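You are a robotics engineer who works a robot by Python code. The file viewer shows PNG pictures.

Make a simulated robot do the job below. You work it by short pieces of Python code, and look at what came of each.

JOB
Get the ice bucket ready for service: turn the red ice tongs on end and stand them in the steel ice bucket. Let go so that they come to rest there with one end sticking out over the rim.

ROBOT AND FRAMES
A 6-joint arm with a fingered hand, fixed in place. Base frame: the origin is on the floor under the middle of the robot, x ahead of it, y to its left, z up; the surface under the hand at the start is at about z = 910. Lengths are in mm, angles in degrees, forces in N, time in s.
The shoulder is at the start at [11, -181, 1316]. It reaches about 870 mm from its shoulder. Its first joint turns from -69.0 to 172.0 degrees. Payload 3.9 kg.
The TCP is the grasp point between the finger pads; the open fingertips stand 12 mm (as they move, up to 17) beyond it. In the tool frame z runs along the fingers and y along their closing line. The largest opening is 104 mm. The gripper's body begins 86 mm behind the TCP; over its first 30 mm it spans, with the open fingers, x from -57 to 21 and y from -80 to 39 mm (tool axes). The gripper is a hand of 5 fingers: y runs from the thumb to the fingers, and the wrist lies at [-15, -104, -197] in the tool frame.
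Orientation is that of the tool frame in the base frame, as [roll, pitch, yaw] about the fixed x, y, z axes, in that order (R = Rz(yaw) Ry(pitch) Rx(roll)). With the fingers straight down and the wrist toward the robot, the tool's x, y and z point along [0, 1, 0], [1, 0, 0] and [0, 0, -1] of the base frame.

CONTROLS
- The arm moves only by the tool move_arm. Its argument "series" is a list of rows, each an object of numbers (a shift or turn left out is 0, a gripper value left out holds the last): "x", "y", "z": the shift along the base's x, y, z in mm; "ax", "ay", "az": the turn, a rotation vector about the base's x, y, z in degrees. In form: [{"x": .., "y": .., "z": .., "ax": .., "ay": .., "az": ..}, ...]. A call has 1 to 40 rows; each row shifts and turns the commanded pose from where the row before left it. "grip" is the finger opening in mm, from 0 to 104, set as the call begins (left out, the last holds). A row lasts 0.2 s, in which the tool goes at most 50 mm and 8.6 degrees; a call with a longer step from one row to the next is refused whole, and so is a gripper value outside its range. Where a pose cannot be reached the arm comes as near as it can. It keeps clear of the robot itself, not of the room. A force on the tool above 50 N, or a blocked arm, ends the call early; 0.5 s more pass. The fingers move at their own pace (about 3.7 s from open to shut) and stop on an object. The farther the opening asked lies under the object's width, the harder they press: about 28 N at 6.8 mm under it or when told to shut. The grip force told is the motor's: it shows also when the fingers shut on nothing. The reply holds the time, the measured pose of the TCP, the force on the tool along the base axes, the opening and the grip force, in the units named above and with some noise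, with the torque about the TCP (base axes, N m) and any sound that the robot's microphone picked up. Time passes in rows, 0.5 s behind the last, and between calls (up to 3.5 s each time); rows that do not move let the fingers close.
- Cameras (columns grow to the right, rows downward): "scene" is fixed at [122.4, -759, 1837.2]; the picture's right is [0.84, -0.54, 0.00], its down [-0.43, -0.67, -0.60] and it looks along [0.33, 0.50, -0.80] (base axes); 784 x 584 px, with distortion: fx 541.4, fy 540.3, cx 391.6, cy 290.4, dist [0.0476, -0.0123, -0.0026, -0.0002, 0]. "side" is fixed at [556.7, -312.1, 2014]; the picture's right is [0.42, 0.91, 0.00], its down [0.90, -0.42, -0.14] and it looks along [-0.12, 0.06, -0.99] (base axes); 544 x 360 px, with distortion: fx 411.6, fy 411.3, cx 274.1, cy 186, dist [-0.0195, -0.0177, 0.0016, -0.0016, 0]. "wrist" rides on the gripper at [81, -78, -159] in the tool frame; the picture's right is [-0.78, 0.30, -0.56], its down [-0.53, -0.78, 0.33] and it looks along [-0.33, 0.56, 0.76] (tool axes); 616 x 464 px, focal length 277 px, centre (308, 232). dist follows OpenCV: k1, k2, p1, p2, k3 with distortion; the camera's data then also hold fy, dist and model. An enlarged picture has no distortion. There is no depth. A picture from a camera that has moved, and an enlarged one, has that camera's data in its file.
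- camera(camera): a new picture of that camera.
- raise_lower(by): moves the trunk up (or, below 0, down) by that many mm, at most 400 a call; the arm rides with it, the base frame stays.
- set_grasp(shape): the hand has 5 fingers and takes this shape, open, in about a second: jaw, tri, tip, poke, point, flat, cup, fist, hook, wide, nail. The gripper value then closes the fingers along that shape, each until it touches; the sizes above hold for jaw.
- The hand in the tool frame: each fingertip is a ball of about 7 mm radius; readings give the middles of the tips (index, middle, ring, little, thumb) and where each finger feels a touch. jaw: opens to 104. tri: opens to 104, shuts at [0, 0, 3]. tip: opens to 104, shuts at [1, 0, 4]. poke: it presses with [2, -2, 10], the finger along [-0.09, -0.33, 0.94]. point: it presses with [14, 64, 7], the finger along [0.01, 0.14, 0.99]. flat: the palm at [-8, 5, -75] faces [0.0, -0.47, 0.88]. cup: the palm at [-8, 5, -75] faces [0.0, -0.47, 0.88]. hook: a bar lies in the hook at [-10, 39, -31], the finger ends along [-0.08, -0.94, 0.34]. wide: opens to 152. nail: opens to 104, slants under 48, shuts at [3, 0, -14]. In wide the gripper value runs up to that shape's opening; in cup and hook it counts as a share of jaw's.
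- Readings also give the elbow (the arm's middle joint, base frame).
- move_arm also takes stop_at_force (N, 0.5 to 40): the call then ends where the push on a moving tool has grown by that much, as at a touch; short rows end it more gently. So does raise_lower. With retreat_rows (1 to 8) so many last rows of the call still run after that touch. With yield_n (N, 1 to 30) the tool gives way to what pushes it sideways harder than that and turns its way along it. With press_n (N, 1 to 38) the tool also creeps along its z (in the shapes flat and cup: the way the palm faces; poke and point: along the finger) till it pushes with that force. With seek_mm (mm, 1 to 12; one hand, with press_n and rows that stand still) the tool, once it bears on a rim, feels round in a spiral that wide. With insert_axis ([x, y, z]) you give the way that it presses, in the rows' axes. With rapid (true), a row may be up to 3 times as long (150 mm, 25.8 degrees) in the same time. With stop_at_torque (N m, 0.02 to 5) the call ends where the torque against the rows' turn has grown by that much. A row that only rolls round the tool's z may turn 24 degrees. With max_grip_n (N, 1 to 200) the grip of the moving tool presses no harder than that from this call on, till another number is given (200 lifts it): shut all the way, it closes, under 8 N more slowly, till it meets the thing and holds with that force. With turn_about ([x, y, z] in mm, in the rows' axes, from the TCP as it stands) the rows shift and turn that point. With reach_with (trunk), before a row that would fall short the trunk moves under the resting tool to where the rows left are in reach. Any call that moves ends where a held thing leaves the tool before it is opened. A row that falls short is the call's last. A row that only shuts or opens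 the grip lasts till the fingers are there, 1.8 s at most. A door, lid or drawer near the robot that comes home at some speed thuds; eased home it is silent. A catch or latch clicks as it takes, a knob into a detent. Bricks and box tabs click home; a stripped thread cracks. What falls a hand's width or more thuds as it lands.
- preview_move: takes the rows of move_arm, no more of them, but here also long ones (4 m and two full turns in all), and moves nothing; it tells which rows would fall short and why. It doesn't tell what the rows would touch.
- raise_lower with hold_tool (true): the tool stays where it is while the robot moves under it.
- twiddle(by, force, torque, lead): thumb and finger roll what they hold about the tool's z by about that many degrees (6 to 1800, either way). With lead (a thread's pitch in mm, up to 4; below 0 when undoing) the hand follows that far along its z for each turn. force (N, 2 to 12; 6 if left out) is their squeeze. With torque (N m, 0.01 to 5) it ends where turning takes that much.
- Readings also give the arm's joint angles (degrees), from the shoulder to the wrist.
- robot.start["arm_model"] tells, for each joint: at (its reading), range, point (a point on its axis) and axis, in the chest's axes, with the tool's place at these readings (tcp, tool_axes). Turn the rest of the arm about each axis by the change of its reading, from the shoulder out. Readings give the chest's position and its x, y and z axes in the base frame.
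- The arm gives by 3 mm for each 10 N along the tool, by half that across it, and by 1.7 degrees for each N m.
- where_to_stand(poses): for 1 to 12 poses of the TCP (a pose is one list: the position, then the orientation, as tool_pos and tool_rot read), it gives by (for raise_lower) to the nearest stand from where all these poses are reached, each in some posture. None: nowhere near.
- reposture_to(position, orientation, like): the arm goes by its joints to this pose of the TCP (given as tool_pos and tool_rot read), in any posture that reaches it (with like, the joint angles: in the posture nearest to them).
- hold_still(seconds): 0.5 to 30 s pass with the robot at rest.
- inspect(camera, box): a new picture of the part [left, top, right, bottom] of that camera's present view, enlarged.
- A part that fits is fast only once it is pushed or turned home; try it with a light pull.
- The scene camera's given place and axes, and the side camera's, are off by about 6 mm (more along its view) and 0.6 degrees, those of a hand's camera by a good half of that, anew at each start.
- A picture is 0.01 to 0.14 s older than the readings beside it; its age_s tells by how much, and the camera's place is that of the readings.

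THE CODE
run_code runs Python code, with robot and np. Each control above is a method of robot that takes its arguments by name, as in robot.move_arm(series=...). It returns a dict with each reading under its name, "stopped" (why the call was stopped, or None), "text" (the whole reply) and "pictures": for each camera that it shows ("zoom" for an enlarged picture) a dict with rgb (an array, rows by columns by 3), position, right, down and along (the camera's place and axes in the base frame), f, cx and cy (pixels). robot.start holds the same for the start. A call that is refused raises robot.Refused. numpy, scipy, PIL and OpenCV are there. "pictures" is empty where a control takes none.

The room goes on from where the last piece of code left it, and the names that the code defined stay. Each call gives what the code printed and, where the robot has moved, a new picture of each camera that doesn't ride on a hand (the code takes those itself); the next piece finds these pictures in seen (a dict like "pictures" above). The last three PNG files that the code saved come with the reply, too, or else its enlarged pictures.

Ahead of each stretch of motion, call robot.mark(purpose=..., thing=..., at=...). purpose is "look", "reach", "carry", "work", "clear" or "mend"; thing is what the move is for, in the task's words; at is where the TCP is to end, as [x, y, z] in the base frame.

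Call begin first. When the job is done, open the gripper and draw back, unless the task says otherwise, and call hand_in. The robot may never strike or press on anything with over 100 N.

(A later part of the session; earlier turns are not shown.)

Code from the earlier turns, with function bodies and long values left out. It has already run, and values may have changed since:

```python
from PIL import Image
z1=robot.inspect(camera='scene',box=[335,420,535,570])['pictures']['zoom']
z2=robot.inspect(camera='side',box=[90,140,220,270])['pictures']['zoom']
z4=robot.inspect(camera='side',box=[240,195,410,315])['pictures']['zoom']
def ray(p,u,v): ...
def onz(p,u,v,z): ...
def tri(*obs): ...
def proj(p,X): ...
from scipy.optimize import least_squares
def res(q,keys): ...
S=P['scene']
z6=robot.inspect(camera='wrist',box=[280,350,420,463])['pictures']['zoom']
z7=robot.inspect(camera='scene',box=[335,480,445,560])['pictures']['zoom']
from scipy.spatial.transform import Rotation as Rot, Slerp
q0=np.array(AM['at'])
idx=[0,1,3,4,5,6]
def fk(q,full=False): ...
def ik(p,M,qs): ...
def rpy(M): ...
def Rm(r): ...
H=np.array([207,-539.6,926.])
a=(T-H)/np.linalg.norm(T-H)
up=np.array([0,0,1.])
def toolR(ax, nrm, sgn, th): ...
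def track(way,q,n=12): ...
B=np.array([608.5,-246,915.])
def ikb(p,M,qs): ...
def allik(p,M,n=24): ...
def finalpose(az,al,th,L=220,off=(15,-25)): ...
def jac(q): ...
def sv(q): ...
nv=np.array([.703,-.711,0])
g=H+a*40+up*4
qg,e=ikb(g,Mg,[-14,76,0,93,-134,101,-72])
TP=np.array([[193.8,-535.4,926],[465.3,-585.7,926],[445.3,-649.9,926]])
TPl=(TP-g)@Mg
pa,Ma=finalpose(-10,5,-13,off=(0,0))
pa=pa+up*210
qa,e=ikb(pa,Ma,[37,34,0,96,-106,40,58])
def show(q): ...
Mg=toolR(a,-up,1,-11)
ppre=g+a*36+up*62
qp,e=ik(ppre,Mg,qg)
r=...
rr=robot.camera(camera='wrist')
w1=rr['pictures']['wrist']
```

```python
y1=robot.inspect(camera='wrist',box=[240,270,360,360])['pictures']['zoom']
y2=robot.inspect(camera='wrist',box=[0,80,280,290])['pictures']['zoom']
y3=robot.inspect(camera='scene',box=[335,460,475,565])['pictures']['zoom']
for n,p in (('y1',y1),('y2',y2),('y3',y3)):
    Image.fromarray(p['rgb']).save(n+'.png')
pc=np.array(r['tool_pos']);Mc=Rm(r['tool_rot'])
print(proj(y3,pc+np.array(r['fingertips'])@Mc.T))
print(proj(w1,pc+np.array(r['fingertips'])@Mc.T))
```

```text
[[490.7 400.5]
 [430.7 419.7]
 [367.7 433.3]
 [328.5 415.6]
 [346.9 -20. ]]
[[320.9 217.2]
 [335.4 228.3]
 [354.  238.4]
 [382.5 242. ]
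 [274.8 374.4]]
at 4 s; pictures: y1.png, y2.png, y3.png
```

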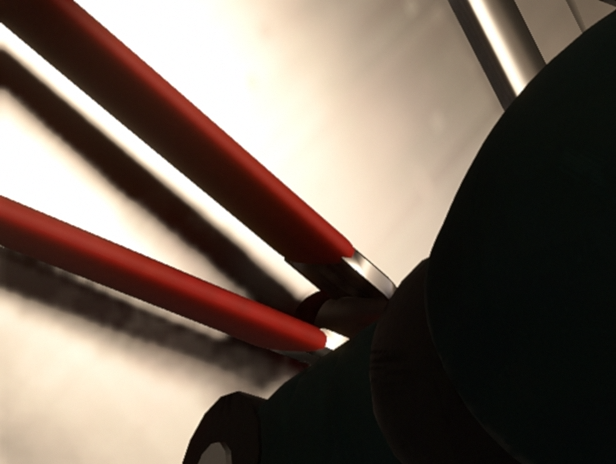

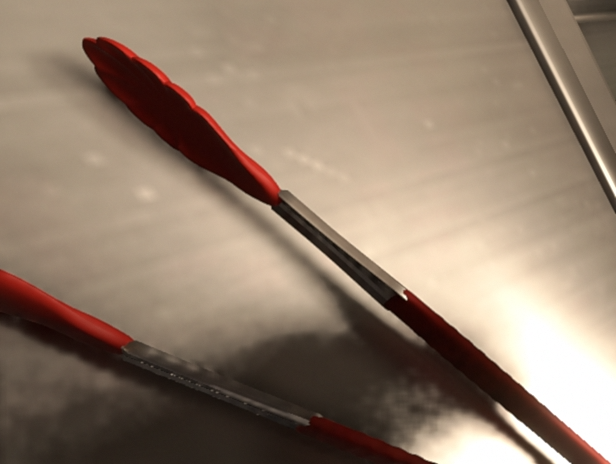

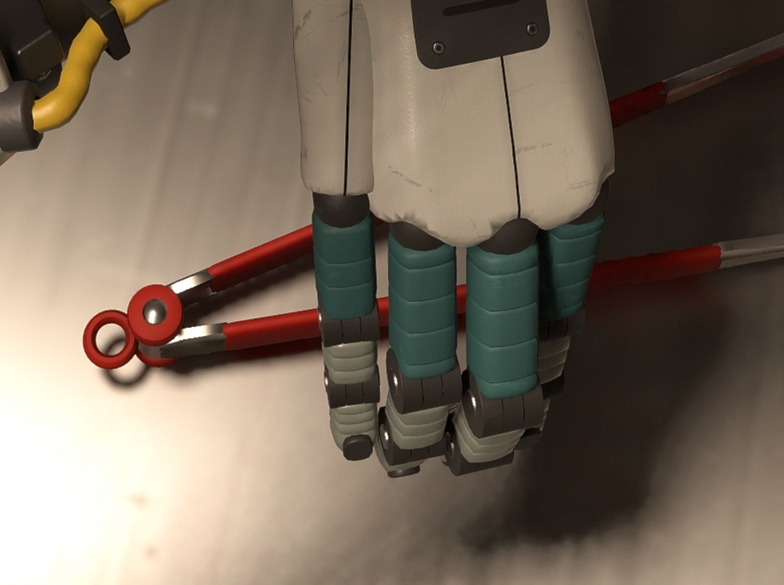

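```python
F={'R0':[(y1,353,254),(z7,287,285),(z2,231,69)],
'L0':[(y1,325,338),(z7,267,215),(z2,245.5,68)],
'R1':[(y2,406,295),(z1,501,330),(z2,228.5,221)],
'L1':[(y2,315,420),(z1,464,217),(z2,277.5,215)],
'R2':[(y2,283,193),(z1,608,315),(z2,228,268)],
'L2':[(y2,129,345),(z1,556,183),(z2,288,260)],
'RT':[(y2,84,41),(z1,736,293),(z2,228,328)]}
for k,o in F.items():
    print(k,'w+scene',tri(o[0],o[1]),'w+side',tri(o[0],o[2]),'fixed',tri(o[1],o[2]))
    z=930 if k!='RT' else 924
    print('   onz',[onz(*x,z).round(1) for x in o])
print('R1 two wrist',tri((y2,406,295),(z6,325,241)),'L1',tri((y2,315,420),(z6,261,178)),'RT',tri((y2,84,41),(z6,402,73)))
print('rim of sink',[onz(w1,u,v,912).round() for u,v in [(190,0),(260,140),(335,288)]])
```

```text
R0 w+scene (array([ 222.7, -550.4,  936.3]), [4.3, 4.3]) w+side (array([ 215.9, -547.9,  931.8]), [0.8, 0.8]) fixed (array([ 220.6, -551.1,  935.8]), [4.8, 4.8])
   onz [array([ 214.5, -547.3,  930. ]), array([ 224.6, -553.2,  930. ]), array([ 215.2, -549.1,  930. ])]
L0 w+scene (array([ 227.1, -535.4,  935.8]), [4.1, 4.1]) w+side (array([ 221.8, -533.5,  933. ]), [1.8, 1.8]) fixed (array([ 225.2, -537. ,  936.9]), [3.8, 3.8])
   onz [array([ 219.8, -531.9,  930. ]), array([ 228.7, -538. ,  930. ]), array([ 220.3, -535.9,  930. ])]
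R1 w+scene (array([ 352.7, -608.1,  927.9]), [3.3, 3.3]) w+side (array([ 347.3, -611.9,  914.5]), [0.9, 0.9]) fixed (array([ 352.8, -609.4,  931.3]), [2.2, 2.2])
   onz [array([ 351. , -604.9,  930. ]), array([ 354.7, -610.7,  930. ]), array([ 351. , -608.1,  930. ])]
L1 w+scene (array([ 367.6, -561.6,  927.7]), [4.2, 4.2]) w+side (array([ 380.5, -544.6, 1007.1]), [1.5, 1.5]) fixed (array([ 367.5, -564.4,  932.4]), [2.1, 2.1])
   onz [array([ 365.5, -557.9,  930. ]), array([ 369.7, -565.3,  930. ]), array([ 365.7, -563.4,  930. ])]
R2 w+scene (array([ 395.2, -627.5,  922.5]), [2.8, 2.8]) w+side (array([ 391.5, -628.7,  918.2]), [1.2, 1.2]) fixed (array([ 393.8, -627.9,  929.2]), [2.6, 2.6])
   onz [array([ 393.5, -622.1,  930. ]), array([ 395.4, -629.9,  930. ]), array([ 392.1, -625.7,  930. ])]
L2 w+scene (array([ 413.5, -570.7,  916. ]), [2.8, 2.8]) w+side (array([ 411.1, -565.4,  943.2]), [2.5, 2.5]) fixed (array([ 410.6, -573.1,  927.9]), [2.1, 2.1])
   onz [array([ 411. , -565.8,  930. ]), array([ 411.5, -575. ,  930. ]), array([ 409.4, -571. ,  930. ])]
RT w+scene (array([ 450. , -649.8,  914.9]), [1.1, 1.1]) w+side (array([ 445.6, -647.2,  922.9]), [3.0, 3.0]) fixed (array([ 445.3, -649.9,  926.9]), [2.1, 2.1])
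   onz [array([ 447.2, -644. ,  924. ]), array([ 447.9, -651.1,  924. ]), array([ 443.6, -649.2,  924. ])]
R1 two wrist (array([ 353.3, -601.1,  940.6]), [0.9, 0.9]) L1 (array([ 366.8, -556.5,  939. ]), [0.6, 0.6]) RT (array([ 443.4, -635.1,  939.4]), [1.0, 1.0])
rim of sink [array([ 398., -830.,  912.]), array([ 293., -724.,  912.]), array([ 158., -591.,  912.])]
at 4 s; pictures: none, as the robot has not moved
```

```python
def rows(poses,p,M):
    out=[]
    for p1,M1 in poses:
        d=p1-p;v=Rot.from_matrix(M1@M.T).as_rotvec(degrees=True)
        out.append(dict(zip(('x','y','z','ax','ay','az'),map(float,np.r_[d,v]))));p,M=p1,M1
    return out
a=np.array([.959,-.284,0]);a/=np.linalg.norm(a);H=np.array([201.5,-534.7,924.])
g=H+a*42;g[2]=929.;Mg=toolR(a,-up,1,-11)
sl=Slerp([0,1],Rot.from_matrix([Mc,Mg]));way=[]
for s in np.linspace(0,1,13)[1:]:
    p=pc+(g-pc)*s;p[:2]=pc[:2]+(g-pc)[:2]*(1-(1-s)**1.4);way.append((p,sl(s).as_matrix()))
ser=rows(way,pc,Mc)
pv=robot.preview_move(series=ser);print(pv['text'])
q=np.array(r['joint angles'])
for p,M in way[2::3]: q,e=ik(p,M,q);print(q,round(e,1),round(sv(q),2))
```

```text
every row is in reach
fingertips at the last pose, as now bent (base frame): [[231.0, -604.0, 924.0], [214.0, -600.0, 927.0], [199.0, -596.0, 934.0], [189.0, -591.0, 955.0], [259.0, -490.0, 926.0]]
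[ -11.8   82.7    0.    94.3 -129.   101.4  -72.1] 0.0 0.55
[ -16.6   84.2    0.    95.4 -127.5   97.9  -68.8] 0.0 0.49
[ -19.3   83.7    0.    96.1 -128.1   96.   -67.1] 0.0 0.51
[ -19.4   80.9    0.    96.2 -131.1   96.1  -67.3] 0.0 0.63
at 4 s; pictures: scene, side
```

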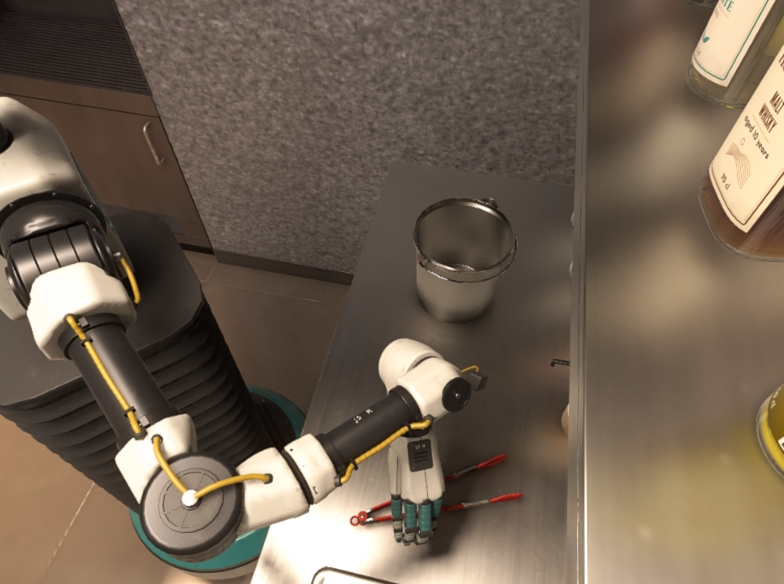

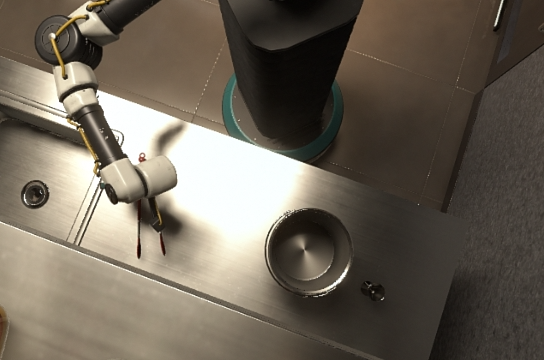

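```python
Mg=toolR(a,-up,1,-12);sl=Slerp([0,1],Rot.from_matrix([Mc,Mg]))
way=[(pc+(g-pc)*s,sl(s).as_matrix()) for s in np.linspace(0,1,16)[1:]]
robot.mark(purpose='reach',thing='red ice tongs',at=[float(v) for v in g])
r=robot.move_arm(series=rows(way,pc,Mc),grip=48,stop_at_force=4);print(r['text'])
y1=robot.inspect(camera='wrist',box=[200,200,400,350])['pictures']['zoom']
y3=robot.inspect(camera='scene',box=[320,460,460,565])['pictures']['zoom']
for n,p in (('y1',y1),('y3',y3)): Image.fromarray(p['rgb']).save(n+'.png')
pc=np.array(r['tool_pos']);Mc=Rm(r['tool_rot']);FT=pc+np.array(r['fingertips'])@Mc.T
print(FT,proj(y1,FT))
```

```text
t: 7.2
tool_pos: [241.4, -546.2, 929.5]
tool_rot: [179.9, 12.1, -17.0]
force: [0.7, -0.7, 0.2]
ft_torque: [-0.05, -0.01, -0.02]
width: 48.2
gripper_force: 0.0
shape: jaw
fingertips: [[6.0, 30.8, 4.2], [-11.4, 32.1, 3.4], [-28.0, 31.9, -0.3], [-41.3, 33.1, -12.1], [0.4, -31.4, 2.4]]
joint angles: [-16.8, 78.9, 0.0, 96.5, -132.7, 99.6, -68.8]
elbow: [19.2, -507.2, 1245.1]
joints allow a turn about the tool's z of: [10.0, -10.0]
trunk travel left (down, up): [-418.0, 39.0]
chest position: [-28.0, -6.3, 1314.5]
chest axes: [[1.0, 0.0, -0.0048], [0.0, 1.0, 0.0043], [0.0048, -0.0043, 1.0]]
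[[ 237.2 -577.1  924.2]
 [ 220.7 -573.4  928.6]
 [ 206.  -568.7  935.7]
 [ 195.5 -566.8  950. ]
 [ 250.5 -516.1  927. ]] [[340.3 145.9]
 [397.1 176.8]
 [454.8 206.7]
 [526.  217.8]
 [277.2 402.6]]
at 7 s; pictures: scene, side, y1.png, y3.png
```

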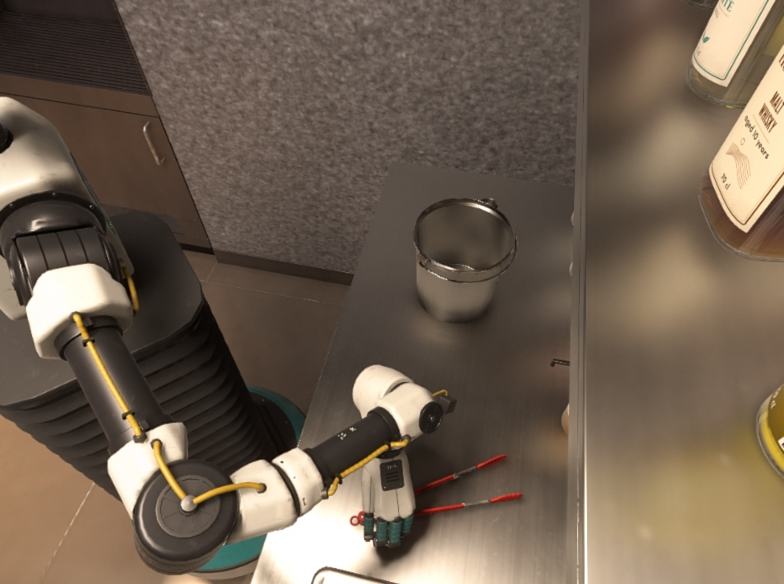

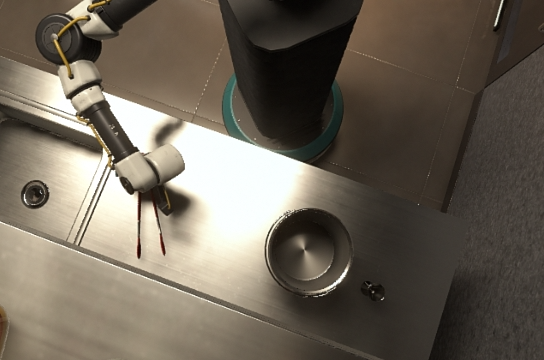

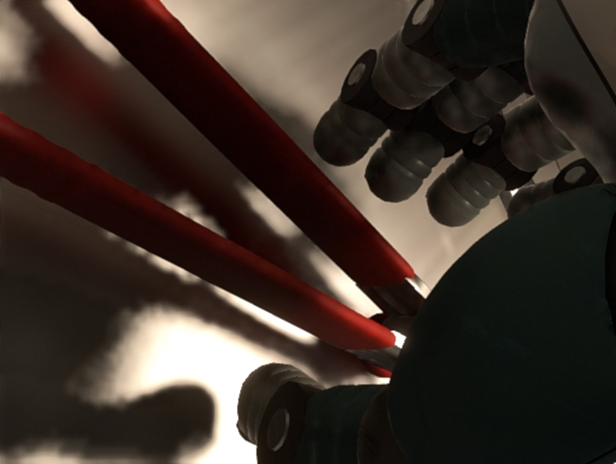

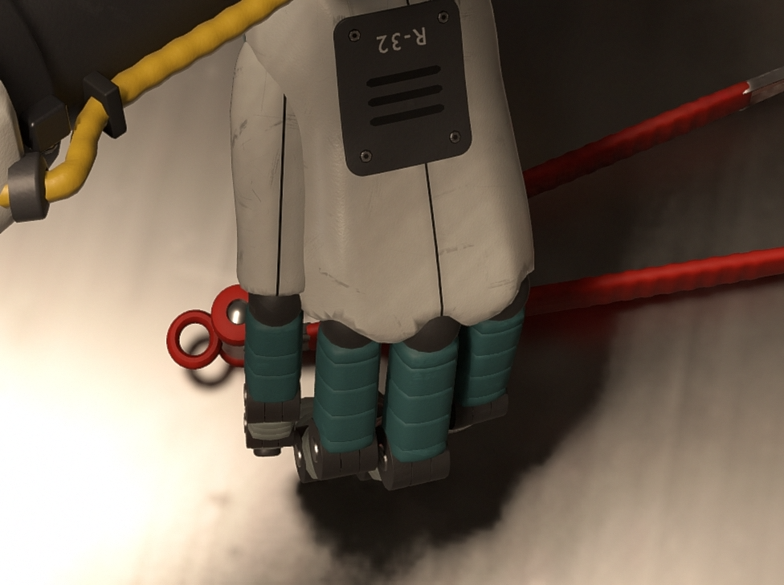

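```python
def w1px(u,v): # earlier zoom -> w1 pixel
    k=616/120; return 240+(u+.5)/k-.5+0, 315+(v-232+.5)/k-.5
for n,o1,o2 in (('R0top',(353,254),(414,274)),('L0top',(325,338),(394,338)),('R0bot',(286,259),(357,284))):
    print(n,tri((w1,*w1px(*o1)),(y1,*o2)),[((onz(y1,*o2,z)-pc)@Mc).round(1) for z in ((928,931,934) if 'top' in n else (912,915,918))])
```

```text
R0top (array([ 226.7, -546.2,  941.7]), [0.4, 0.4]) [array([-26.6,  13.4,   7.3]), array([-24.2,  11.4,   3.7]), array([-21.8,   9.4,   0.1])]
L0top (array([ 229.1, -531.9,  939. ]), [0.4, 0.4]) [array([-25.8,  -4.1,   7.1]), array([-23.5,  -5.7,   3.5]), array([-21.1,  -7.3,  -0.1])]
R0bot (array([ 226.5, -545.4,  923.8]), [0.3, 0.3]) [array([-20.6,  10.3,  22.3]), array([-18.6,   8.6,  18.8]), array([-16.6,   6.9,  15.3])]
at 7 s; pictures: none, as the robot has not moved
```

```python
w2=robot.camera(camera='wrist')['pictures']['wrist']
y4=robot.inspect(camera='wrist',box=[0,20,280,230])['pictures']['zoom']
Image.fromarray(w2['rgb']).save('w2.png');Image.fromarray((255*(y4['rgb']/255)**.6).astype('uint8')).save('y4.png')
```

```text
at 7 s; pictures: w2.png, y4.png
```

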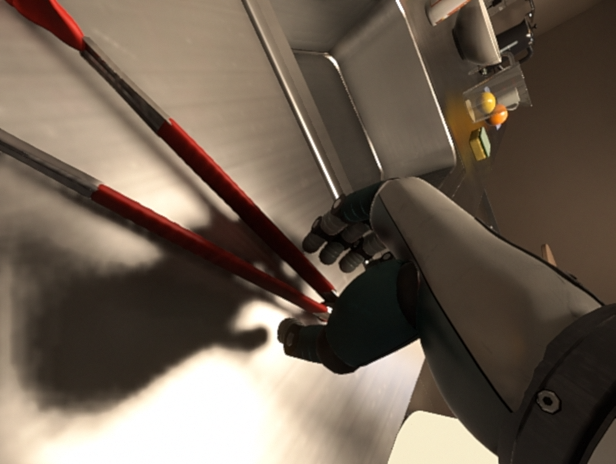

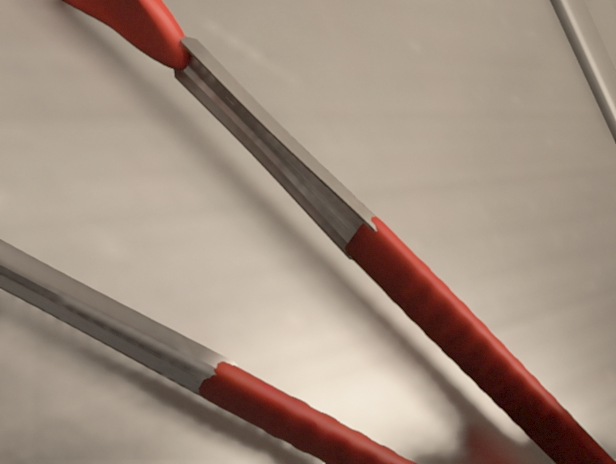

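```python
for n,o1,o2 in (('R1top',(407,299),(376,229)),('R1bot',(386,305),(347,251)),('R2top',(287,191),(195,38)),('R2bot',(272,209),(175,75)),('L1',(311,420),(217,368))):
    print(n,tri((y2,*o1),(y4,*o2)))
```

```text
R1top (array([ 353.4, -599.4,  940.2]), [0.1, 0.1])
R1bot (array([ 354.9, -601. ,  924.9]), [0.2, 0.2])
R2top (array([ 393.2, -619.9,  936.8]), [0.0, 0.0])
R2bot (array([ 394.3, -617. ,  927.3]), [0.0, 0.0])
L1 (array([ 368.5, -555.8,  939.7]), [0.0, 0.0])
at 7 s; pictures: none, as the robot has not moved
```

```python
r=robot.move_arm(series=[{}],grip=0);print(r['text'])
w3=robot.camera(camera='wrist')['pictures']['wrist']
y5=robot.inspect(camera='wrist',box=[220,215,380,335])['pictures']['zoom']
def sv_(p,n,gm=.6): Image.fromarray((255*(p['rgb']/255)**gm).astype('uint8')).save(n+'.png')
sv_(w3,'w3',.8);sv_(y5,'y5')
```

```text
t: 9.3
tool_pos: [241.6, -546.5, 929.6]
tool_rot: [180.0, 12.1, -16.8]
force: [-0.8, -0.7, 0.9]
mean force: [-0.15, 0.04, -0.13]
ft_torque: [-0.01, 0.0, -0.01]
width: 14.4
gripper_force: 20.0
shape: jaw
fingertips: [[6.1, 13.1, 3.4], [-10.8, 10.9, 3.1], [-26.0, 8.0, -0.9], [-43.0, 10.9, -11.6], [2.8, -11.5, 0.9]]
touch: [[7.2, 8.9, 3.1], [-9.3, 5.8, 2.0], [-25.2, 3.5, -0.1], -, [1.0, -7.3, 0.7]]
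joint angles: [-16.8, 78.9, 0.0, 96.4, -132.7, 99.6, -68.9]
elbow: [19.2, -507.2, 1245.1]
joints allow a turn about the tool's z of: [10.0, -10.0]
trunk travel left (down, up): [-418.0, 39.0]
chest position: [-28.0, -6.3, 1314.4]
chest axes: [[1.0, 0.0, -0.0049], [0.0, 1.0, 0.0044], [0.0049, -0.0044, 1.0]]
at 9 s; pictures: scene, side, w3.png, y5.png
```

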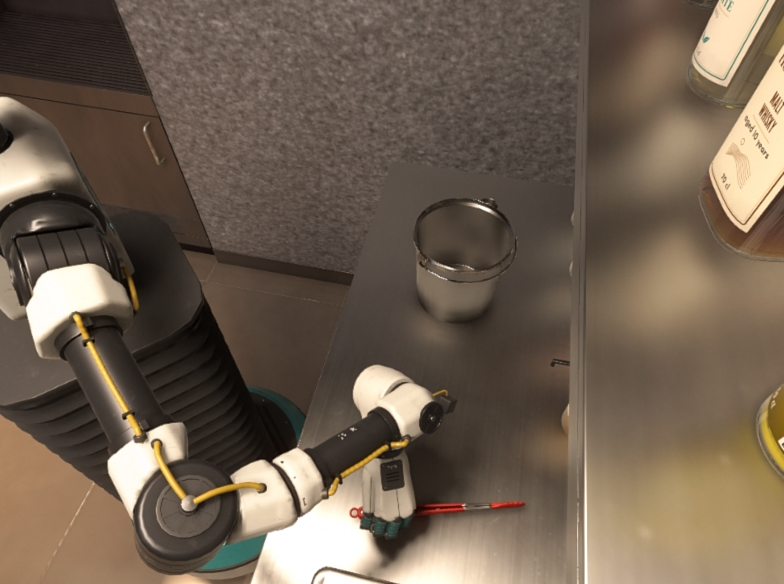

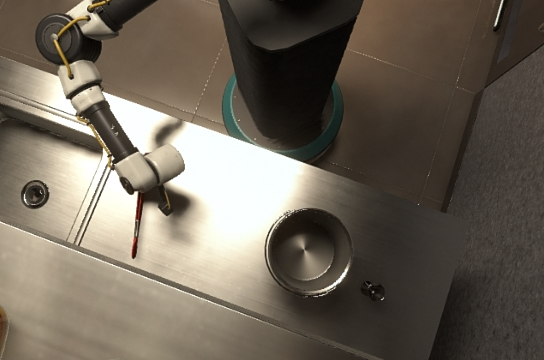

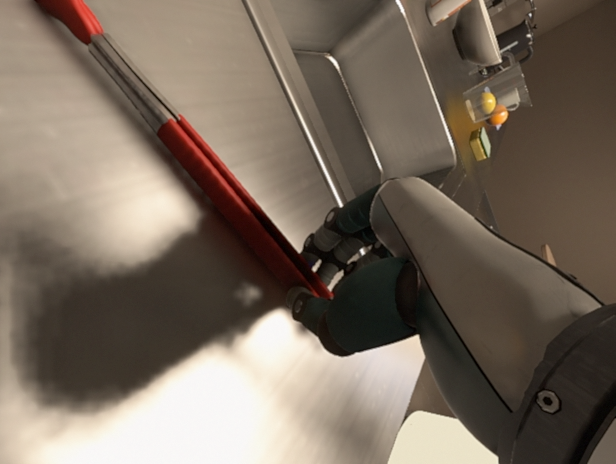

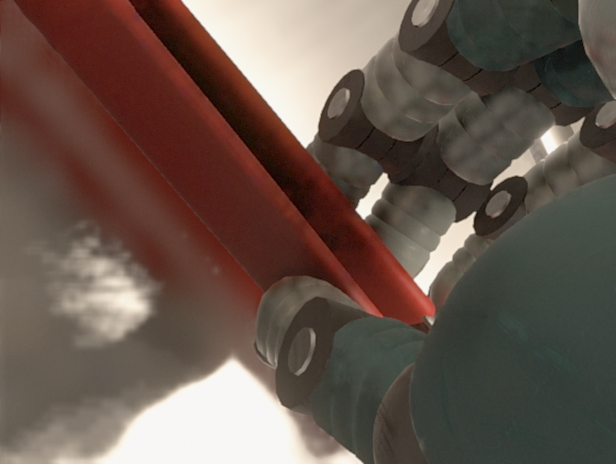

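```python
pc=np.array(r['tool_pos']);Mc=Rm(r['tool_rot']);qc=np.array(r['joint angles'])
tipw=tri((seen['scene'],524.5,504),(seen['side'],133.5,257.5))[0]+[1,6,2];print(tipw)
tipl=(tipw-pc)@Mc;print(tipl,np.linalg.norm(tipl));ul=tipl/np.linalg.norm(tipl)
B=np.array([607,-243,915.])
qs,e=ik(pc,Mc,qc)
_,Ma=finalpose(-10,6,-12);pa=np.r_[B[:2],1132]-Ma@tipl
qa,e=ikb(pa,Ma,[37,34,0,96,-106,40,58]);print(qs,qa,e,pa)
from scipy.interpolate import BSpline
NC=9;kn=np.r_[[0]*3,np.linspace(0,1,NC-2),[1]*3];ss=np.linspace(0,1,41)
def basis(s): return BSpline(kn,np.eye(NC),3)(s)
BS=basis(ss)
LP=np.array([tipl,tipl*.5,-ul*62,[0,0,0],[81,-78,-159],[-20,45,-40]])
def path(x,BS=BS):
    C=np.zeros((NC,7));C[0]=qs;C[-1]=qa;C[1:-1][:,idx]=x.reshape(-1,6);return BS@C
def cost(x):
    Q=path(x);PM=[fk(q) for q in Q];W=np.array([p+LP@M.T for p,M in PM]);R=[]
    R+=list((np.diff(Q,2,axis=0)*3).ravel())+list((np.diff(Q,axis=0)*.5).ravel())
    R+=list((np.diff(W[:,[0,3]],2,axis=0)*.5).ravel())+list((np.diff(W[:,[0,3]],axis=0)*.1).ravel())
    R+=list(5*np.maximum(0,Q[:,5]-108))+list(3*np.maximum(0,Q[:,1]-82))
    dh=np.linalg.norm(W[:,:,:2]-W[0,:,:2],axis=2)
    for j in (0,2,3): R+=list(np.maximum(0,W[0,j,2]+70*(1-np.exp(-dh[:,3]/60))-W[:,j,2]))
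    R+=list(.7*np.maximum(0,W[:,0]@nv-(772-40*np.minimum(1,ss/.3))))
    for j in (0,1,4):
        rr_=np.hypot(*(W[:,j,:2]-B[:2]).T);d=np.hypot(np.maximum(0,rr_-100),np.maximum(0,W[:,j,2]-1092))+np.minimum(0,np.maximum(rr_-100,W[:,j,2]-1092))
        R+=list(np.maximum(0,(60 if j==4 else 38)-d))
    return np.array(R)
x0=np.array([(qs+(qa-qs)*s)[idx] for s in np.linspace(0,1,NC)[1:-1]]).ravel()
so=least_squares(cost,x0,max_nfev=25)
for q in path(so.x)[::2]:
    p,M=fk(q);W=p+LP@M.T
    print(q[idx].round(),'sv%.2f'%sv(q),'tcp',p.round(),'tip',W[0].round(),'n',(W[0]@nv).round(),'rB',np.hypot(*(W[0,:2]-B[:2])).round(),'cam',W[4].round(),'ring',W[2].round())
```

```text
[ 437.4 -655.3  930.6]
[213.8  47.6 -46.9] 224.0001785713574
[ -17.4   79.2    0.    95.6 -132.3   98.4  -69.3] [ 38.1  41.    0.   92.5 -98.3  41.6  57. ] 7.891459880949026e-13 [ 622.6 -294.1 1349.5]
[ -17.   79.   96. -132.   98.  -69.] sv0.70 tcp [ 242. -546.  930.] tip [ 437. -655.  931.] n 773.0 rB 446.0 cam [ 372. -504. 1068.] ring [ 187. -516.  929.]
[ -15.   81.   98. -127.  102.  -65.] sv0.59 tcp [ 250. -523.  953.] tip [ 439. -643.  955.] n 766.0 rB 434.0 cam [ 379. -493. 1096.] ring [ 198. -490.  953.]
[ -12.   82.  100. -121.  103.  -60.] sv0.52 tcp [ 262. -497.  972.] tip [ 443. -629.  977.] n 758.0 rB 420.0 cam [ 385. -482. 1122.] ring [ 212. -460.  971.]
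[  -9.   82.  102. -116.  104.  -54.] sv0.49 tcp [ 277. -469.  989.] tip [ 447. -615.  997.] n 751.0 rB 404.0 cam [ 390. -473. 1147.] ring [ 230. -429.  986.]
[  -6.   81.  104. -112.  104.  -48.] sv0.48 tcp [ 295. -441. 1004.] tip [ 453. -600. 1015.] n 745.0 rB 389.0 cam [ 393. -464. 1170.] ring [ 251. -397. 1001.]
[  -2.   79.  105. -107.  102.  -42.] sv0.50 tcp [ 316. -413. 1020.] tip [ 458. -585. 1031.] n 738.0 rB 373.0 cam [ 395. -457. 1192.] ring [ 276. -365. 1017.]
[   1.   78.  106. -104.  100.  -35.] sv0.53 tcp [ 339. -385. 1038.] tip [ 465. -571. 1046.] n 732.0 rB 357.0 cam [ 397. -452. 1211.] ring [ 304. -334. 1035.]
[   5.   75.  107. -100.   98.  -29.] sv0.57 tcp [ 364. -360. 1058.] tip [ 471. -557. 1059.] n 727.0 rB 342.0 cam [ 397. -448. 1229.] ring [ 335. -306. 1058.]
[  9.  73. 107. -98.  94. -22.] sv0.63 tcp [ 391. -338. 1082.] tip [ 478. -544. 1071.] n 723.0 rB 327.0 cam [ 398. -446. 1244.] ring [ 366. -281. 1085.]
[ 13.  70. 107. -96.  90. -16.] sv0.70 tcp [ 417. -319. 1109.] tip [ 486. -530. 1082.] n 718.0 rB 311.0 cam [ 398. -444. 1257.] ring [ 398. -260. 1117.]
[ 16.  68. 107. -94.  86.  -9.] sv0.78 tcp [ 443. -302. 1139.] tip [ 494. -515. 1091.] n 713.0 rB 294.0 cam [ 398. -441. 1268.] ring [ 428. -243. 1153.]
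[ 20.  65. 107. -93.  82.  -3.] sv0.88 tcp [ 467. -289. 1171.] tip [ 503. -498. 1098.] n 707.0 rB 276.0 cam [ 399. -438. 1276.] ring [ 457. -231. 1191.]
[ 23.  63. 106. -93.  78.   3.] sv0.98 tcp [ 489. -279. 1204.] tip [ 512. -479. 1105.] n 700.0 rB 254.0 cam [ 400. -434. 1282.] ring [ 482. -224. 1231.]
[ 26.  60. 106. -93.  73.  10.] sv1.10 tcp [ 509. -273. 1237.] tip [ 522. -457. 1111.] n 692.0 rB 230.0 cam [ 403. -429. 1286.] ring [ 505. -222. 1272.]
[ 29.  57. 105. -93.  68.  16.] sv1.22 tcp [ 527. -270. 1269.] tip [ 534. -433. 1116.] n 683.0 rB 203.0 cam [ 407. -422. 1289.] ring [ 525. -224. 1312.]
[ 32.  55. 103. -93.  64.  23.] sv1.35 tcp [ 543. -269. 1299.] tip [ 546. -406. 1122.] n 673.0 rB 174.0 cam [ 412. -413. 1289.] ring [ 543. -231. 1348.]
[ 34.  52. 102. -94.  59.  30.] sv1.48 tcp [ 559. -271. 1324.] tip [ 559. -377. 1126.] n 661.0 rB 142.0 cam [ 419. -403. 1287.] ring [ 559. -242. 1379.]
[ 36.  49. 100. -95.  55.  36.] sv1.57 tcp [ 574. -276. 1342.] tip [ 571. -345. 1129.] n 647.0 rB 108.0 cam [ 428. -391. 1282.] ring [ 575. -257. 1401.]
[ 37.  47.  98. -96.  50.  43.] sv1.55 tcp [ 590. -282. 1352.] tip [ 583. -312. 1130.] n 632.0 rB 73.0 cam [ 439. -377. 1274.] ring [ 591. -273. 1413.]
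[ 38.  44.  95. -97.  46.  50.] sv1.46 tcp [ 606. -288. 1354.] tip [ 595. -278. 1130.] n 616.0 rB 37.0 cam [ 450. -362. 1264.] ring [ 609. -291. 1416.]
[ 38.  41.  92. -98.  42.  57.] sv1.35 tcp [ 623. -294. 1350.] tip [ 607. -243. 1132.] n 599.0 rB 0.0 cam [ 462. -345. 1252.] ring [ 627. -308. 1410.]
at 9 s; pictures: none, as the robot has not moved
```

```python
def cost2(x):
    Q=path(x);return np.r_[cost(x),6*np.maximum(0,Q[:,1]-(80-12*ss))]
so=least_squares(cost2,so.x,max_nfev=20)
def seg(s0,s1,n,e0=2,e1=2):
    sd=np.linspace(s0,s1,200);PM=[fk(q) for q in path(so.x,basis(sd))]
    d=[max(np.linalg.norm(b[0]-a_[0])/40,np.degrees(Rot.from_matrix(b[1]@a_[1].T).magnitude())/8) for a_,b in zip(PM[:-1],PM[1:])]
    c=np.r_[0,np.cumsum(d)];k=np.arange(n);w_=np.minimum(1,np.minimum((k+1)/(e0+1),(n-k)/(e1+1)));u=np.cumsum(w_)/w_.sum()
    return [fk(q) for q in path(so.x,basis(np.interp(u*c[-1],c,sd)))]
for q in path(so.x)[:20:2]:
    p,M=fk(q);W=p+LP@M.T;print(q[idx].round(),'sv%.2f'%sv(q),p.round(),W[0].round(),(W[0]@nv).round())
way1=seg(0,.2,7,3,1);way2=seg(.2,1,25,2,3)
ser=rows(way1+way2,pc,Mc);A_=np.array([list(s.values()) for s in ser]);print(np.linalg.norm(A_[:,:3],axis=1),np.linalg.norm(A_[:,3:],axis=1))
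pv=robot.preview_move(series=ser);print(pv['text'])
if 'every row is in reach' in pv['text']:
    robot.mark(purpose='carry',thing='red ice tongs',at=[667.,-294.,1123.])
    r=robot.move_arm(series=ser[:7]);print(r['text'])
    w4=robot.camera(camera='wrist')['pictures']['wrist'];sv_(w4,'w4',.8)
```

```text
[ -17.   79.   96. -132.   98.  -69.] sv0.70 [ 242. -546.  930.] [ 437. -655.  931.] 773.0
[ -13.   79.   98. -128.  104.  -66.] sv0.65 [ 252. -521.  955.] [ 440. -643.  956.] 766.0
[  -9.   79.  100. -124.  107.  -61.] sv0.64 [ 266. -493.  974.] [ 445. -627.  977.] 759.0
[  -5.   78.  102. -119.  108.  -56.] sv0.64 [ 283. -464.  989.] [ 452. -610.  996.] 752.0
[  -2.   76.  103. -115.  108.  -50.] sv0.65 [ 303. -434. 1003.] [ 460. -593. 1013.] 745.0
[   1.   75.  105. -110.  106.  -43.] sv0.67 [ 324. -405. 1019.] [ 467. -577. 1028.] 739.0
[   5.   73.  106. -106.  104.  -37.] sv0.70 [ 347. -377. 1036.] [ 474. -562. 1042.] 732.0
[   8.   71.  107. -103.  101.  -30.] sv0.74 [ 371. -352. 1057.] [ 481. -548. 1056.] 727.0
[  12.   69.  107. -100.   97.  -23.] sv0.79 [ 397. -330. 1081.] [ 488. -534. 1068.] 723.0
[ 15.  67. 107. -98.  94. -17.] sv0.85 [ 422. -311. 1108.] [ 495. -521. 1079.] 719.0
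[ 7.5 15.  22.5 30.  30.  29.7 14.4 11.3 22.1 32.2 31.3 30.8 30.5 30.3 30.  29.7 29.3 28.7 28.  27.2 26.2 25.  23.3 21.1 18.5 15.8 13.4 12.  11.5  8.7  6.
  3. ] [0.8 1.7 3.  4.9 5.6 6.  3.  2.4 4.8 7.2 7.2 7.2 7.2 7.2 7.2 7.2 7.2 7.2 7.2 7.2 7.2 7.2 7.2 7.2 7.2 7.2 7.2 7.2 7.2 5.4 3.6 1.8]
every row is in reach
fingertips at the last pose, as now bent (base frame): [[629.0, -283.0, 1342.0], [627.0, -285.0, 1360.0], [621.0, -287.0, 1376.0], [609.0, -281.0, 1390.0], [623.0, -306.0, 1346.0]]
t: 11.3
tool_pos: [304.1, -437.4, 1001.8]
tool_rot: [-162.5, 5.6, -29.5]
force: [-0.8, 0.0, -0.8]
ft_torque: [0.05, 0.13, 0.02]
width: 9.3
gripper_force: 28.2
shape: jaw
fingertips: [[9.1, 11.0, 3.0], [-12.3, 8.6, 2.2], [-27.7, 6.8, 0.0], [-43.4, 8.1, -12.0], [0.0, -13.6, 1.7]]
touch: [[8.9, 7.0, 3.0], [-10.5, 3.7, 3.1], [-26.9, 3.2, -0.8], -, [0.3, -8.7, 2.4]]
joint angles: [0.1, 74.5, 0.0, 103.7, -116.7, 110.5, -50.5]
elbow: [41.5, -501.8, 1226.8]
joints allow a turn about the tool's z of: [0.0, -10.0]
trunk travel left (down, up): [-418.0, 39.0]
chest position: [-27.6, -6.2, 1314.5]
chest axes: [[1.0, 0.0, -0.0051], [0.0, 1.0, 0.0042], [0.0051, -0.0042, 1.0]]
at 11 s; pictures: scene, side, w4.png
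```

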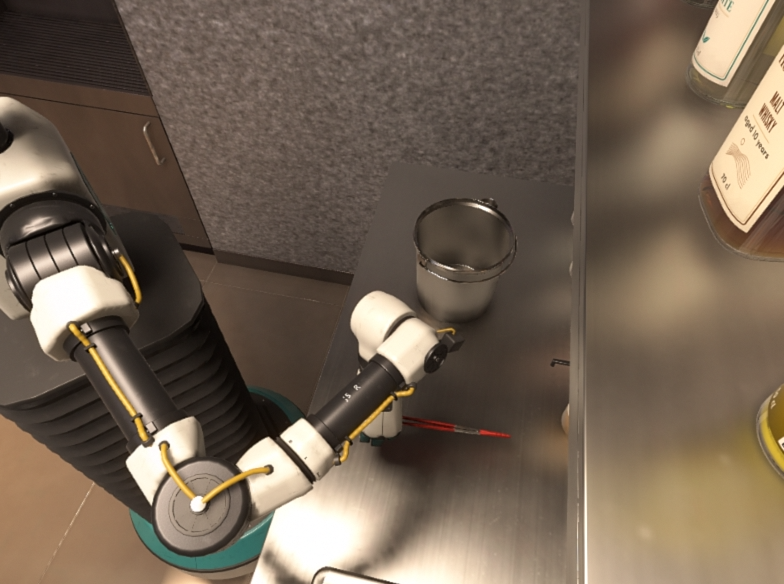

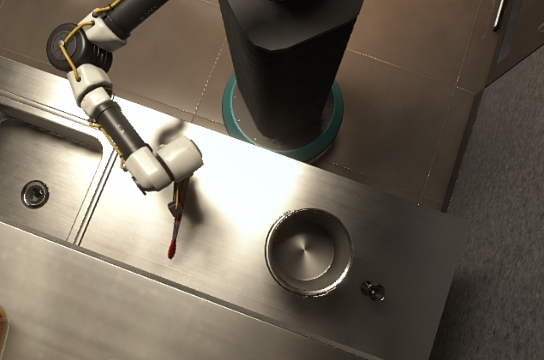

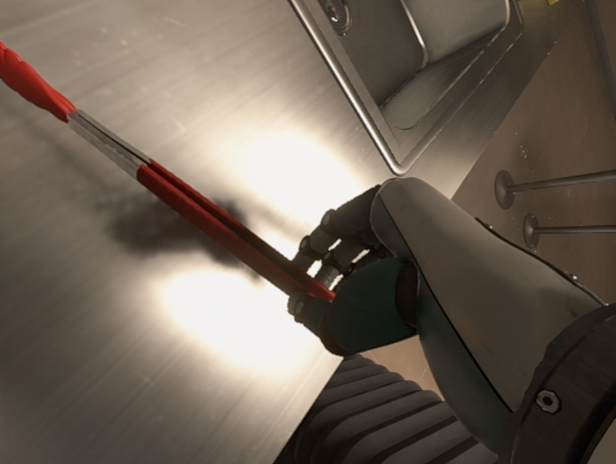

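```python
pc=np.array(r['tool_pos']);Mc=Rm(r['tool_rot'])
t_=tri((seen['scene'],510.5,435.5),(seen['side'],171,259));print(t_)
tipl=(t_[0]+[1,6,2]-pc)@Mc;print(tipl,np.linalg.norm(tipl))
print(way1[-1][0],rpy(way1[-1][1]))
y5=robot.inspect(camera='wrist',box=[220,215,380,335])['pictures']['zoom'];sv_(y5,'y5',.5)
for p,M in way2[::2]:
    W=p+M@tipl;print(p.round(),W.round(),(W@nv).round(),np.hypot(*(W[:2]-B[:2])).round())
```

```text
(array([ 482.8, -567.5,  954.1]), [2.4, 2.4])
[220.9  25.9  17.3] 223.11743544600003
[ 302.5 -434.3 1003.1] [-162.1    5.4  -29.8]
[ 308. -426. 1007.] [ 486. -554.  964.] 735.0 333.0
[ 339. -387. 1030.] [ 506. -529.  993.] 732.0 303.0
[ 376. -348. 1061.] [ 527. -507. 1024.] 731.0 276.0
[ 413. -318. 1098.] [ 547. -491. 1054.] 733.0 255.0
[ 449. -295. 1140.] [ 564. -477. 1081.] 735.0 238.0
[ 481. -278. 1185.] [ 579. -461. 1103.] 735.0 220.0
[ 510. -268. 1231.] [ 593. -444. 1121.] 732.0 201.0
[ 534. -265. 1276.] [ 607. -422. 1136.] 727.0 179.0
[ 556. -267. 1315.] [ 622. -396. 1145.] 718.0 153.0
[ 576. -273. 1342.] [ 636. -364. 1147.] 706.0 124.0
[ 596. -282. 1353.] [ 650. -327. 1141.] 689.0 94.0
[ 615. -291. 1352.] [ 662. -291. 1134.] 672.0 73.0
[ 623. -294. 1350.] [ 667. -276. 1132.] 665.0 68.0
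at 11 s; pictures: y5.png
```

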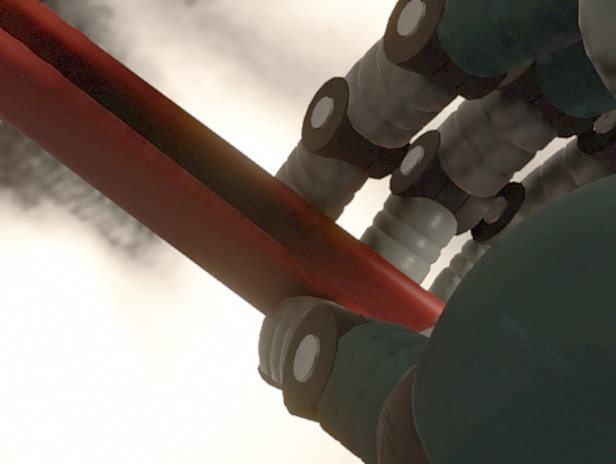

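```python
qc=np.array(r['joint angles']);qs,e=ik(pc,Mc,qc);ul=tipl/np.linalg.norm(tipl)
_,Ma=finalpose(-10,4,4.5);pa=np.r_[B[:2],1132]-Ma@tipl
qa,e=ikb(pa,Ma,[37,34,0,96,-106,40,58]);print(qs,qa,e,pa)
LP=np.array([tipl,tipl*.5,-ul*62,[0,0,0],[81,-78,-159],[-20,45,-40]])
def cost(x):
    Q=path(x);PM=[fk(q) for q in Q];W=np.array([p+LP@M.T for p,M in PM]);R=[]
    R+=list((np.diff(Q,2,axis=0)*3).ravel())+list((np.diff(Q,axis=0)*.5).ravel())
    R+=list((np.diff(W[:,[0,3]],2,axis=0)*.5).ravel())+list((np.diff(W[:,[0,3]],axis=0)*.1).ravel())
    R+=list(5*np.maximum(0,Q[:,5]-(qs[5]-10*ss)))+list(3*np.maximum(0,Q[:,1]-(qs[1]-15*ss)))
    R+=list(.7*np.maximum(0,W[:,0]@nv-740))
    for j in (0,1,4):
        rr_=np.hypot(*(W[:,j,:2]-B[:2]).T);d=np.hypot(np.maximum(0,rr_-125),np.maximum(0,W[:,j,2]-1092))+np.minimum(0,np.maximum(rr_-125,W[:,j,2]-1092))
        R+=list(np.maximum(0,(60 if j==4 else 40+12*np.clip(rr_/100,0,1))-d))
    return np.array(R)
x0=np.array([(qs+(qa-qs)*s)[idx] for s in np.linspace(0,1,NC)[1:-1]]).ravel()
so=least_squares(cost,x0,max_nfev=25)
for q in path(so.x)[::4]:
    p,M=fk(q);W=p+LP@M.T
    print(q[idx].round(),'sv%.2f'%sv(q),'tcp',p.round(),'tip',W[0].round(),'n',(W[0]@nv).round(),'rB',np.hypot(*(W[0,:2]-B[:2])).round(),'cam',W[4].round(),'ring',W[2].round())
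way2=seg(0,1,25,2,3);ser=rows(way2,pc,Mc);A_=np.array([list(s.values()) for s in ser]);print(np.linalg.norm(A_[:,:3],axis=1),np.linalg.norm(A_[:,3:],axis=1))
pv=robot.preview_move(series=ser);print(pv['text'])
```

```text
[  -0.9   75.2    0.   102.8 -116.2  108.9  -51.2] [  47.3   38.5    0.    93.7 -111.4   60.3   77.8] 3.9434344603232776e-13 [ 617.8 -271.2 1353.1]
[  -1.   75.  103. -116.  109.  -51.] sv0.70 tcp [ 304. -437. 1002.] tip [ 484. -562.  956.] n 739.0 rB 341.0 cam [ 402. -462. 1168.] ring [ 254. -403. 1014.]
[   4.   72.  105. -111.  107.  -38.] sv0.76 tcp [ 338. -397. 1024.] tip [ 501. -545.  991.] n 740.0 rB 320.0 cam [ 403. -453. 1199.] ring [ 293. -356. 1034.]
[  10.   68.  107. -108.  105.  -26.] sv0.84 tcp [ 374. -360. 1054.] tip [ 515. -530. 1025.] n 739.0 rB 302.0 cam [ 402. -444. 1228.] ring [ 335. -313. 1063.]
[  16.   65.  108. -105.  101.  -13.] sv0.93 tcp [ 412. -327. 1093.] tip [ 527. -515. 1056.] n 737.0 rB 283.0 cam [ 398. -437. 1253.] ring [ 380. -275. 1103.]
[  22.   61.  109. -103.   96.   -1.] sv1.04 tcp [ 449. -300. 1139.] tip [ 538. -497. 1084.] n 731.0 rB 263.0 cam [ 395. -428. 1274.] ring [ 424. -245. 1154.]
[  28.   57.  109. -103.   91.   11.] sv1.16 tcp [ 483. -278. 1191.] tip [ 548. -474. 1107.] n 722.0 rB 238.0 cam [ 392. -418. 1291.] ring [ 464. -223. 1215.]
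[  34.   53.  108. -103.   85.   24.] sv1.31 tcp [ 512. -263. 1247.] tip [ 559. -444. 1125.] n 709.0 rB 207.0 cam [ 391. -404. 1304.] ring [ 499. -212. 1280.]
[  40.   49.  106. -105.   79.   37.] sv1.48 tcp [ 538. -255. 1299.] tip [ 571. -406. 1138.] n 691.0 rB 167.0 cam [ 395. -387. 1312.] ring [ 528. -213. 1344.]
[  44.   45.  103. -107.   72.   50.] sv1.66 tcp [ 562. -256. 1340.] tip [ 584. -360. 1144.] n 667.0 rB 119.0 cam [ 404. -367. 1314.] ring [ 556. -227. 1395.]
[  46.   42.   99. -109.   66.   64.] sv1.83 tcp [ 588. -262. 1359.] tip [ 596. -304. 1140.] n 635.0 rB 62.0 cam [ 419. -344. 1308.] ring [ 586. -250. 1420.]
[  47.   39.   94. -111.   60.   78.] sv1.85 tcp [ 618. -271. 1353.] tip [ 607. -243. 1132.] n 599.0 rB 0.0 cam [ 438. -319. 1296.] ring [ 621. -279. 1414.]
[10.  20.  30.2 30.2 30.3 30.3 30.4 30.4 30.3 30.1 29.8 29.3 28.5 27.4 25.9 24.  21.6 18.8 15.8 13.1 11.7 11.5  9.1  6.4  3.3] [2.5 4.9 7.4 7.4 7.4 7.4 7.4 7.4 7.4 7.4 7.4 7.4 7.4 7.4 7.4 7.4 7.4 7.4 7.4 7.4 7.4 7.4 5.5 3.7 1.8]
every row is in reach
fingertips at the last pose, as now bent (base frame): [[620.0, -258.0, 1345.0], [623.0, -261.0, 1365.0], [622.0, -263.0, 1381.0], [613.0, -260.0, 1398.0], [616.0, -283.0, 1354.0]]
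at 11 s; pictures: scene, side
```

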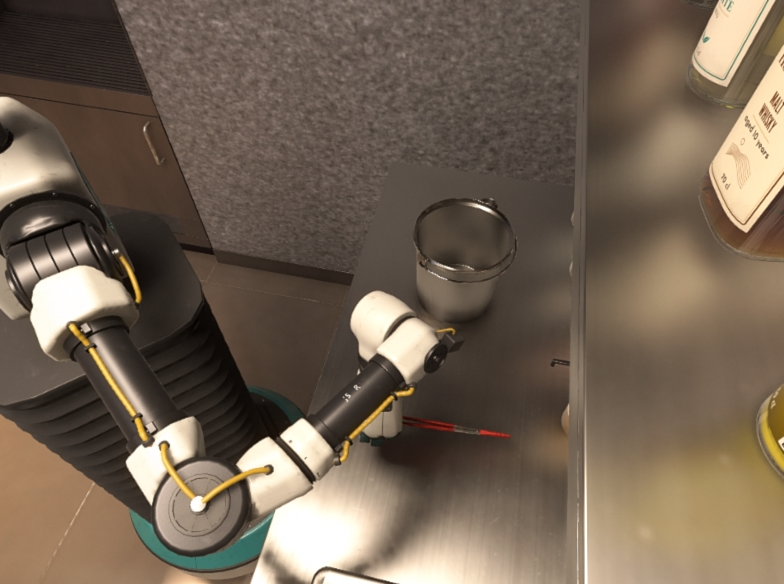

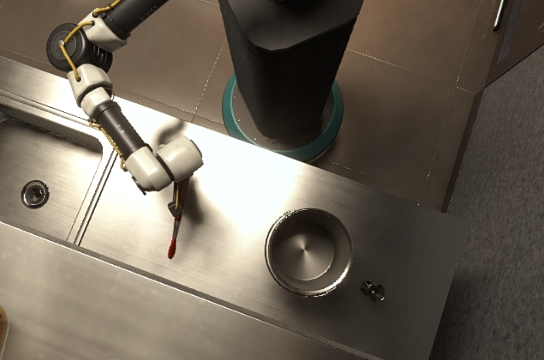

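```python
robot.mark(purpose='carry',thing='red ice tongs',at=[667.,-285.,1125.])
r=robot.move_arm(series=ser);print(r['text'])
w5=robot.camera(camera='wrist')['pictures']['wrist'];sv_(w5,'w5',.8)
x1=robot.inspect(camera='scene',box=[380,60,620,300])['pictures']['zoom'];sv_(x1,'x1',.8)
x2=robot.inspect(camera='side',box=[230,185,400,315])['pictures']['zoom'];sv_(x2,'x2',.7)
pc=np.array(r['tool_pos']);Mc=Rm(r['tool_rot'])
for p in (w5,x1,x2): print(proj(p,np.array([pc,pc+Mc@tipl])))
```

```text
t: 13.2
tool_pos: [420.7, -317.8, 1104.5]
tool_rot: [-127.5, 2.2, -60.6]
force: [-0.6, 0.1, 0.3]
ft_torque: [0.0, -0.02, 0.0]
width: 0.2
gripper_force: 2.1
shape: jaw
fingertips: [[5.6, 7.2, 3.9], [-11.4, 4.5, 3.6], [-28.2, 2.9, 0.3], [-42.8, 4.6, -11.5], [0.5, -4.3, 2.0]]
joint angles: [19.1, 62.1, 0.0, 109.3, -105.6, 101.9, -8.6]
elbow: [90.5, -473.2, 1176.9]
joints allow a turn about the tool's z of: [110.0, -80.0]
trunk travel left (down, up): [-418.0, 40.0]
chest position: [-28.6, -4.4, 1315.3]
chest axes: [[1.0, 0.0, -0.0055], [0.0, 1.0, 0.0035], [0.0055, -0.0035, 1.0]]
stopped in row 8: the held thing left the tool; the commanded pose is now the measured one
[[305.3 283.2]
 [-25.   46.4]]
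[[144.3 582.4]
 [438.9 745.8]]
[[ 81.2  10.1]
 [-74.  229.8]]
at 13 s; pictures: scene, side, w5.png, x1.png, x2.png
```

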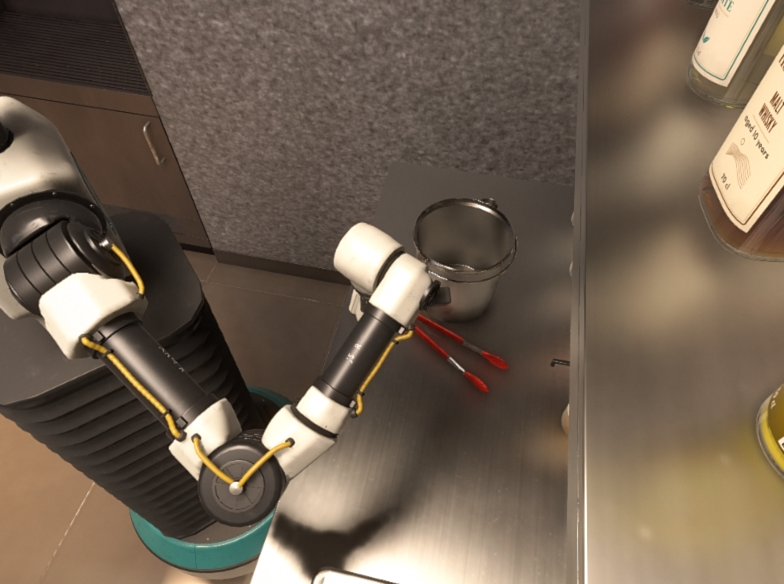

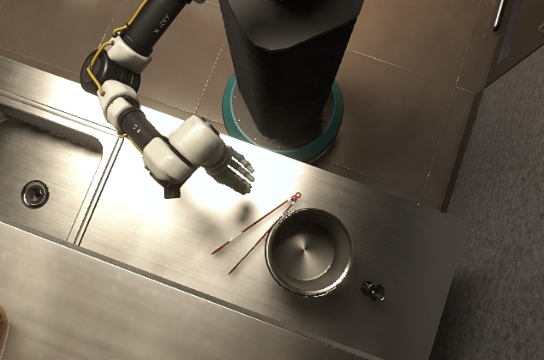

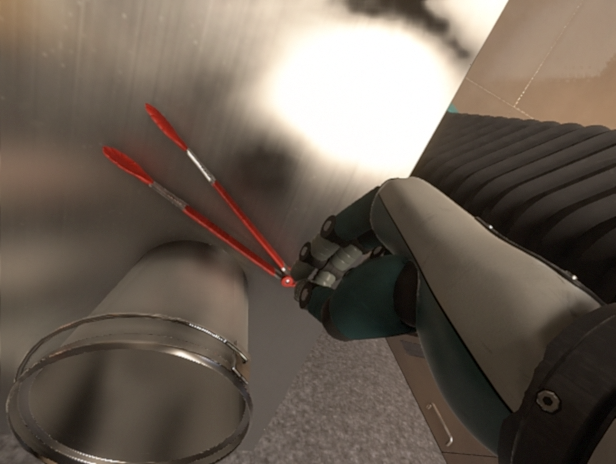

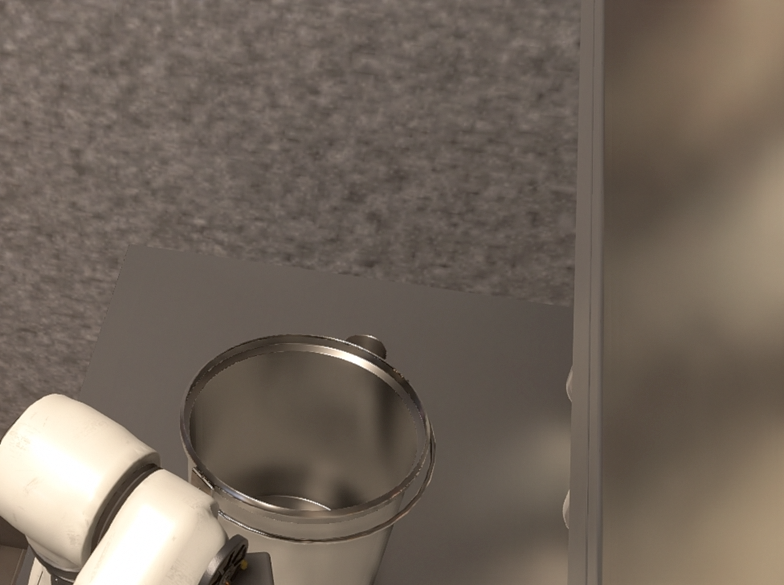

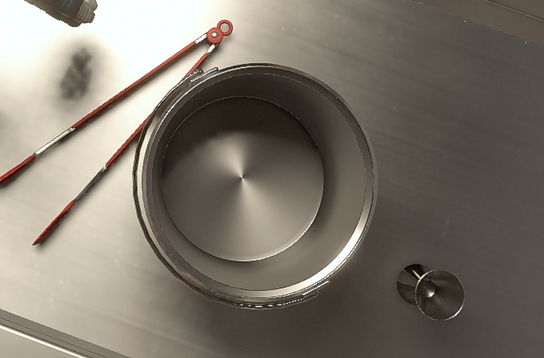

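```python
x3=robot.inspect(camera='side',box=[190,180,320,285])['pictures']['zoom'];sv_(x3,'x3',1)
x4=robot.inspect(camera='wrist',box=[80,90,340,300])['pictures']['zoom'];sv_(x4,'x4',.8)
x5=robot.inspect(camera='wrist',box=[200,205,320,300])['pictures']['zoom'];sv_(x5,'x5',.7)
print(onz(x2,242,178,915),onz(z4,210,162,915))
```

```text
[ 606.2 -246.9  915. ] [ 605.5 -246.2  915. ]
at 13 s; pictures: x3.png, x4.png, x5.png
```

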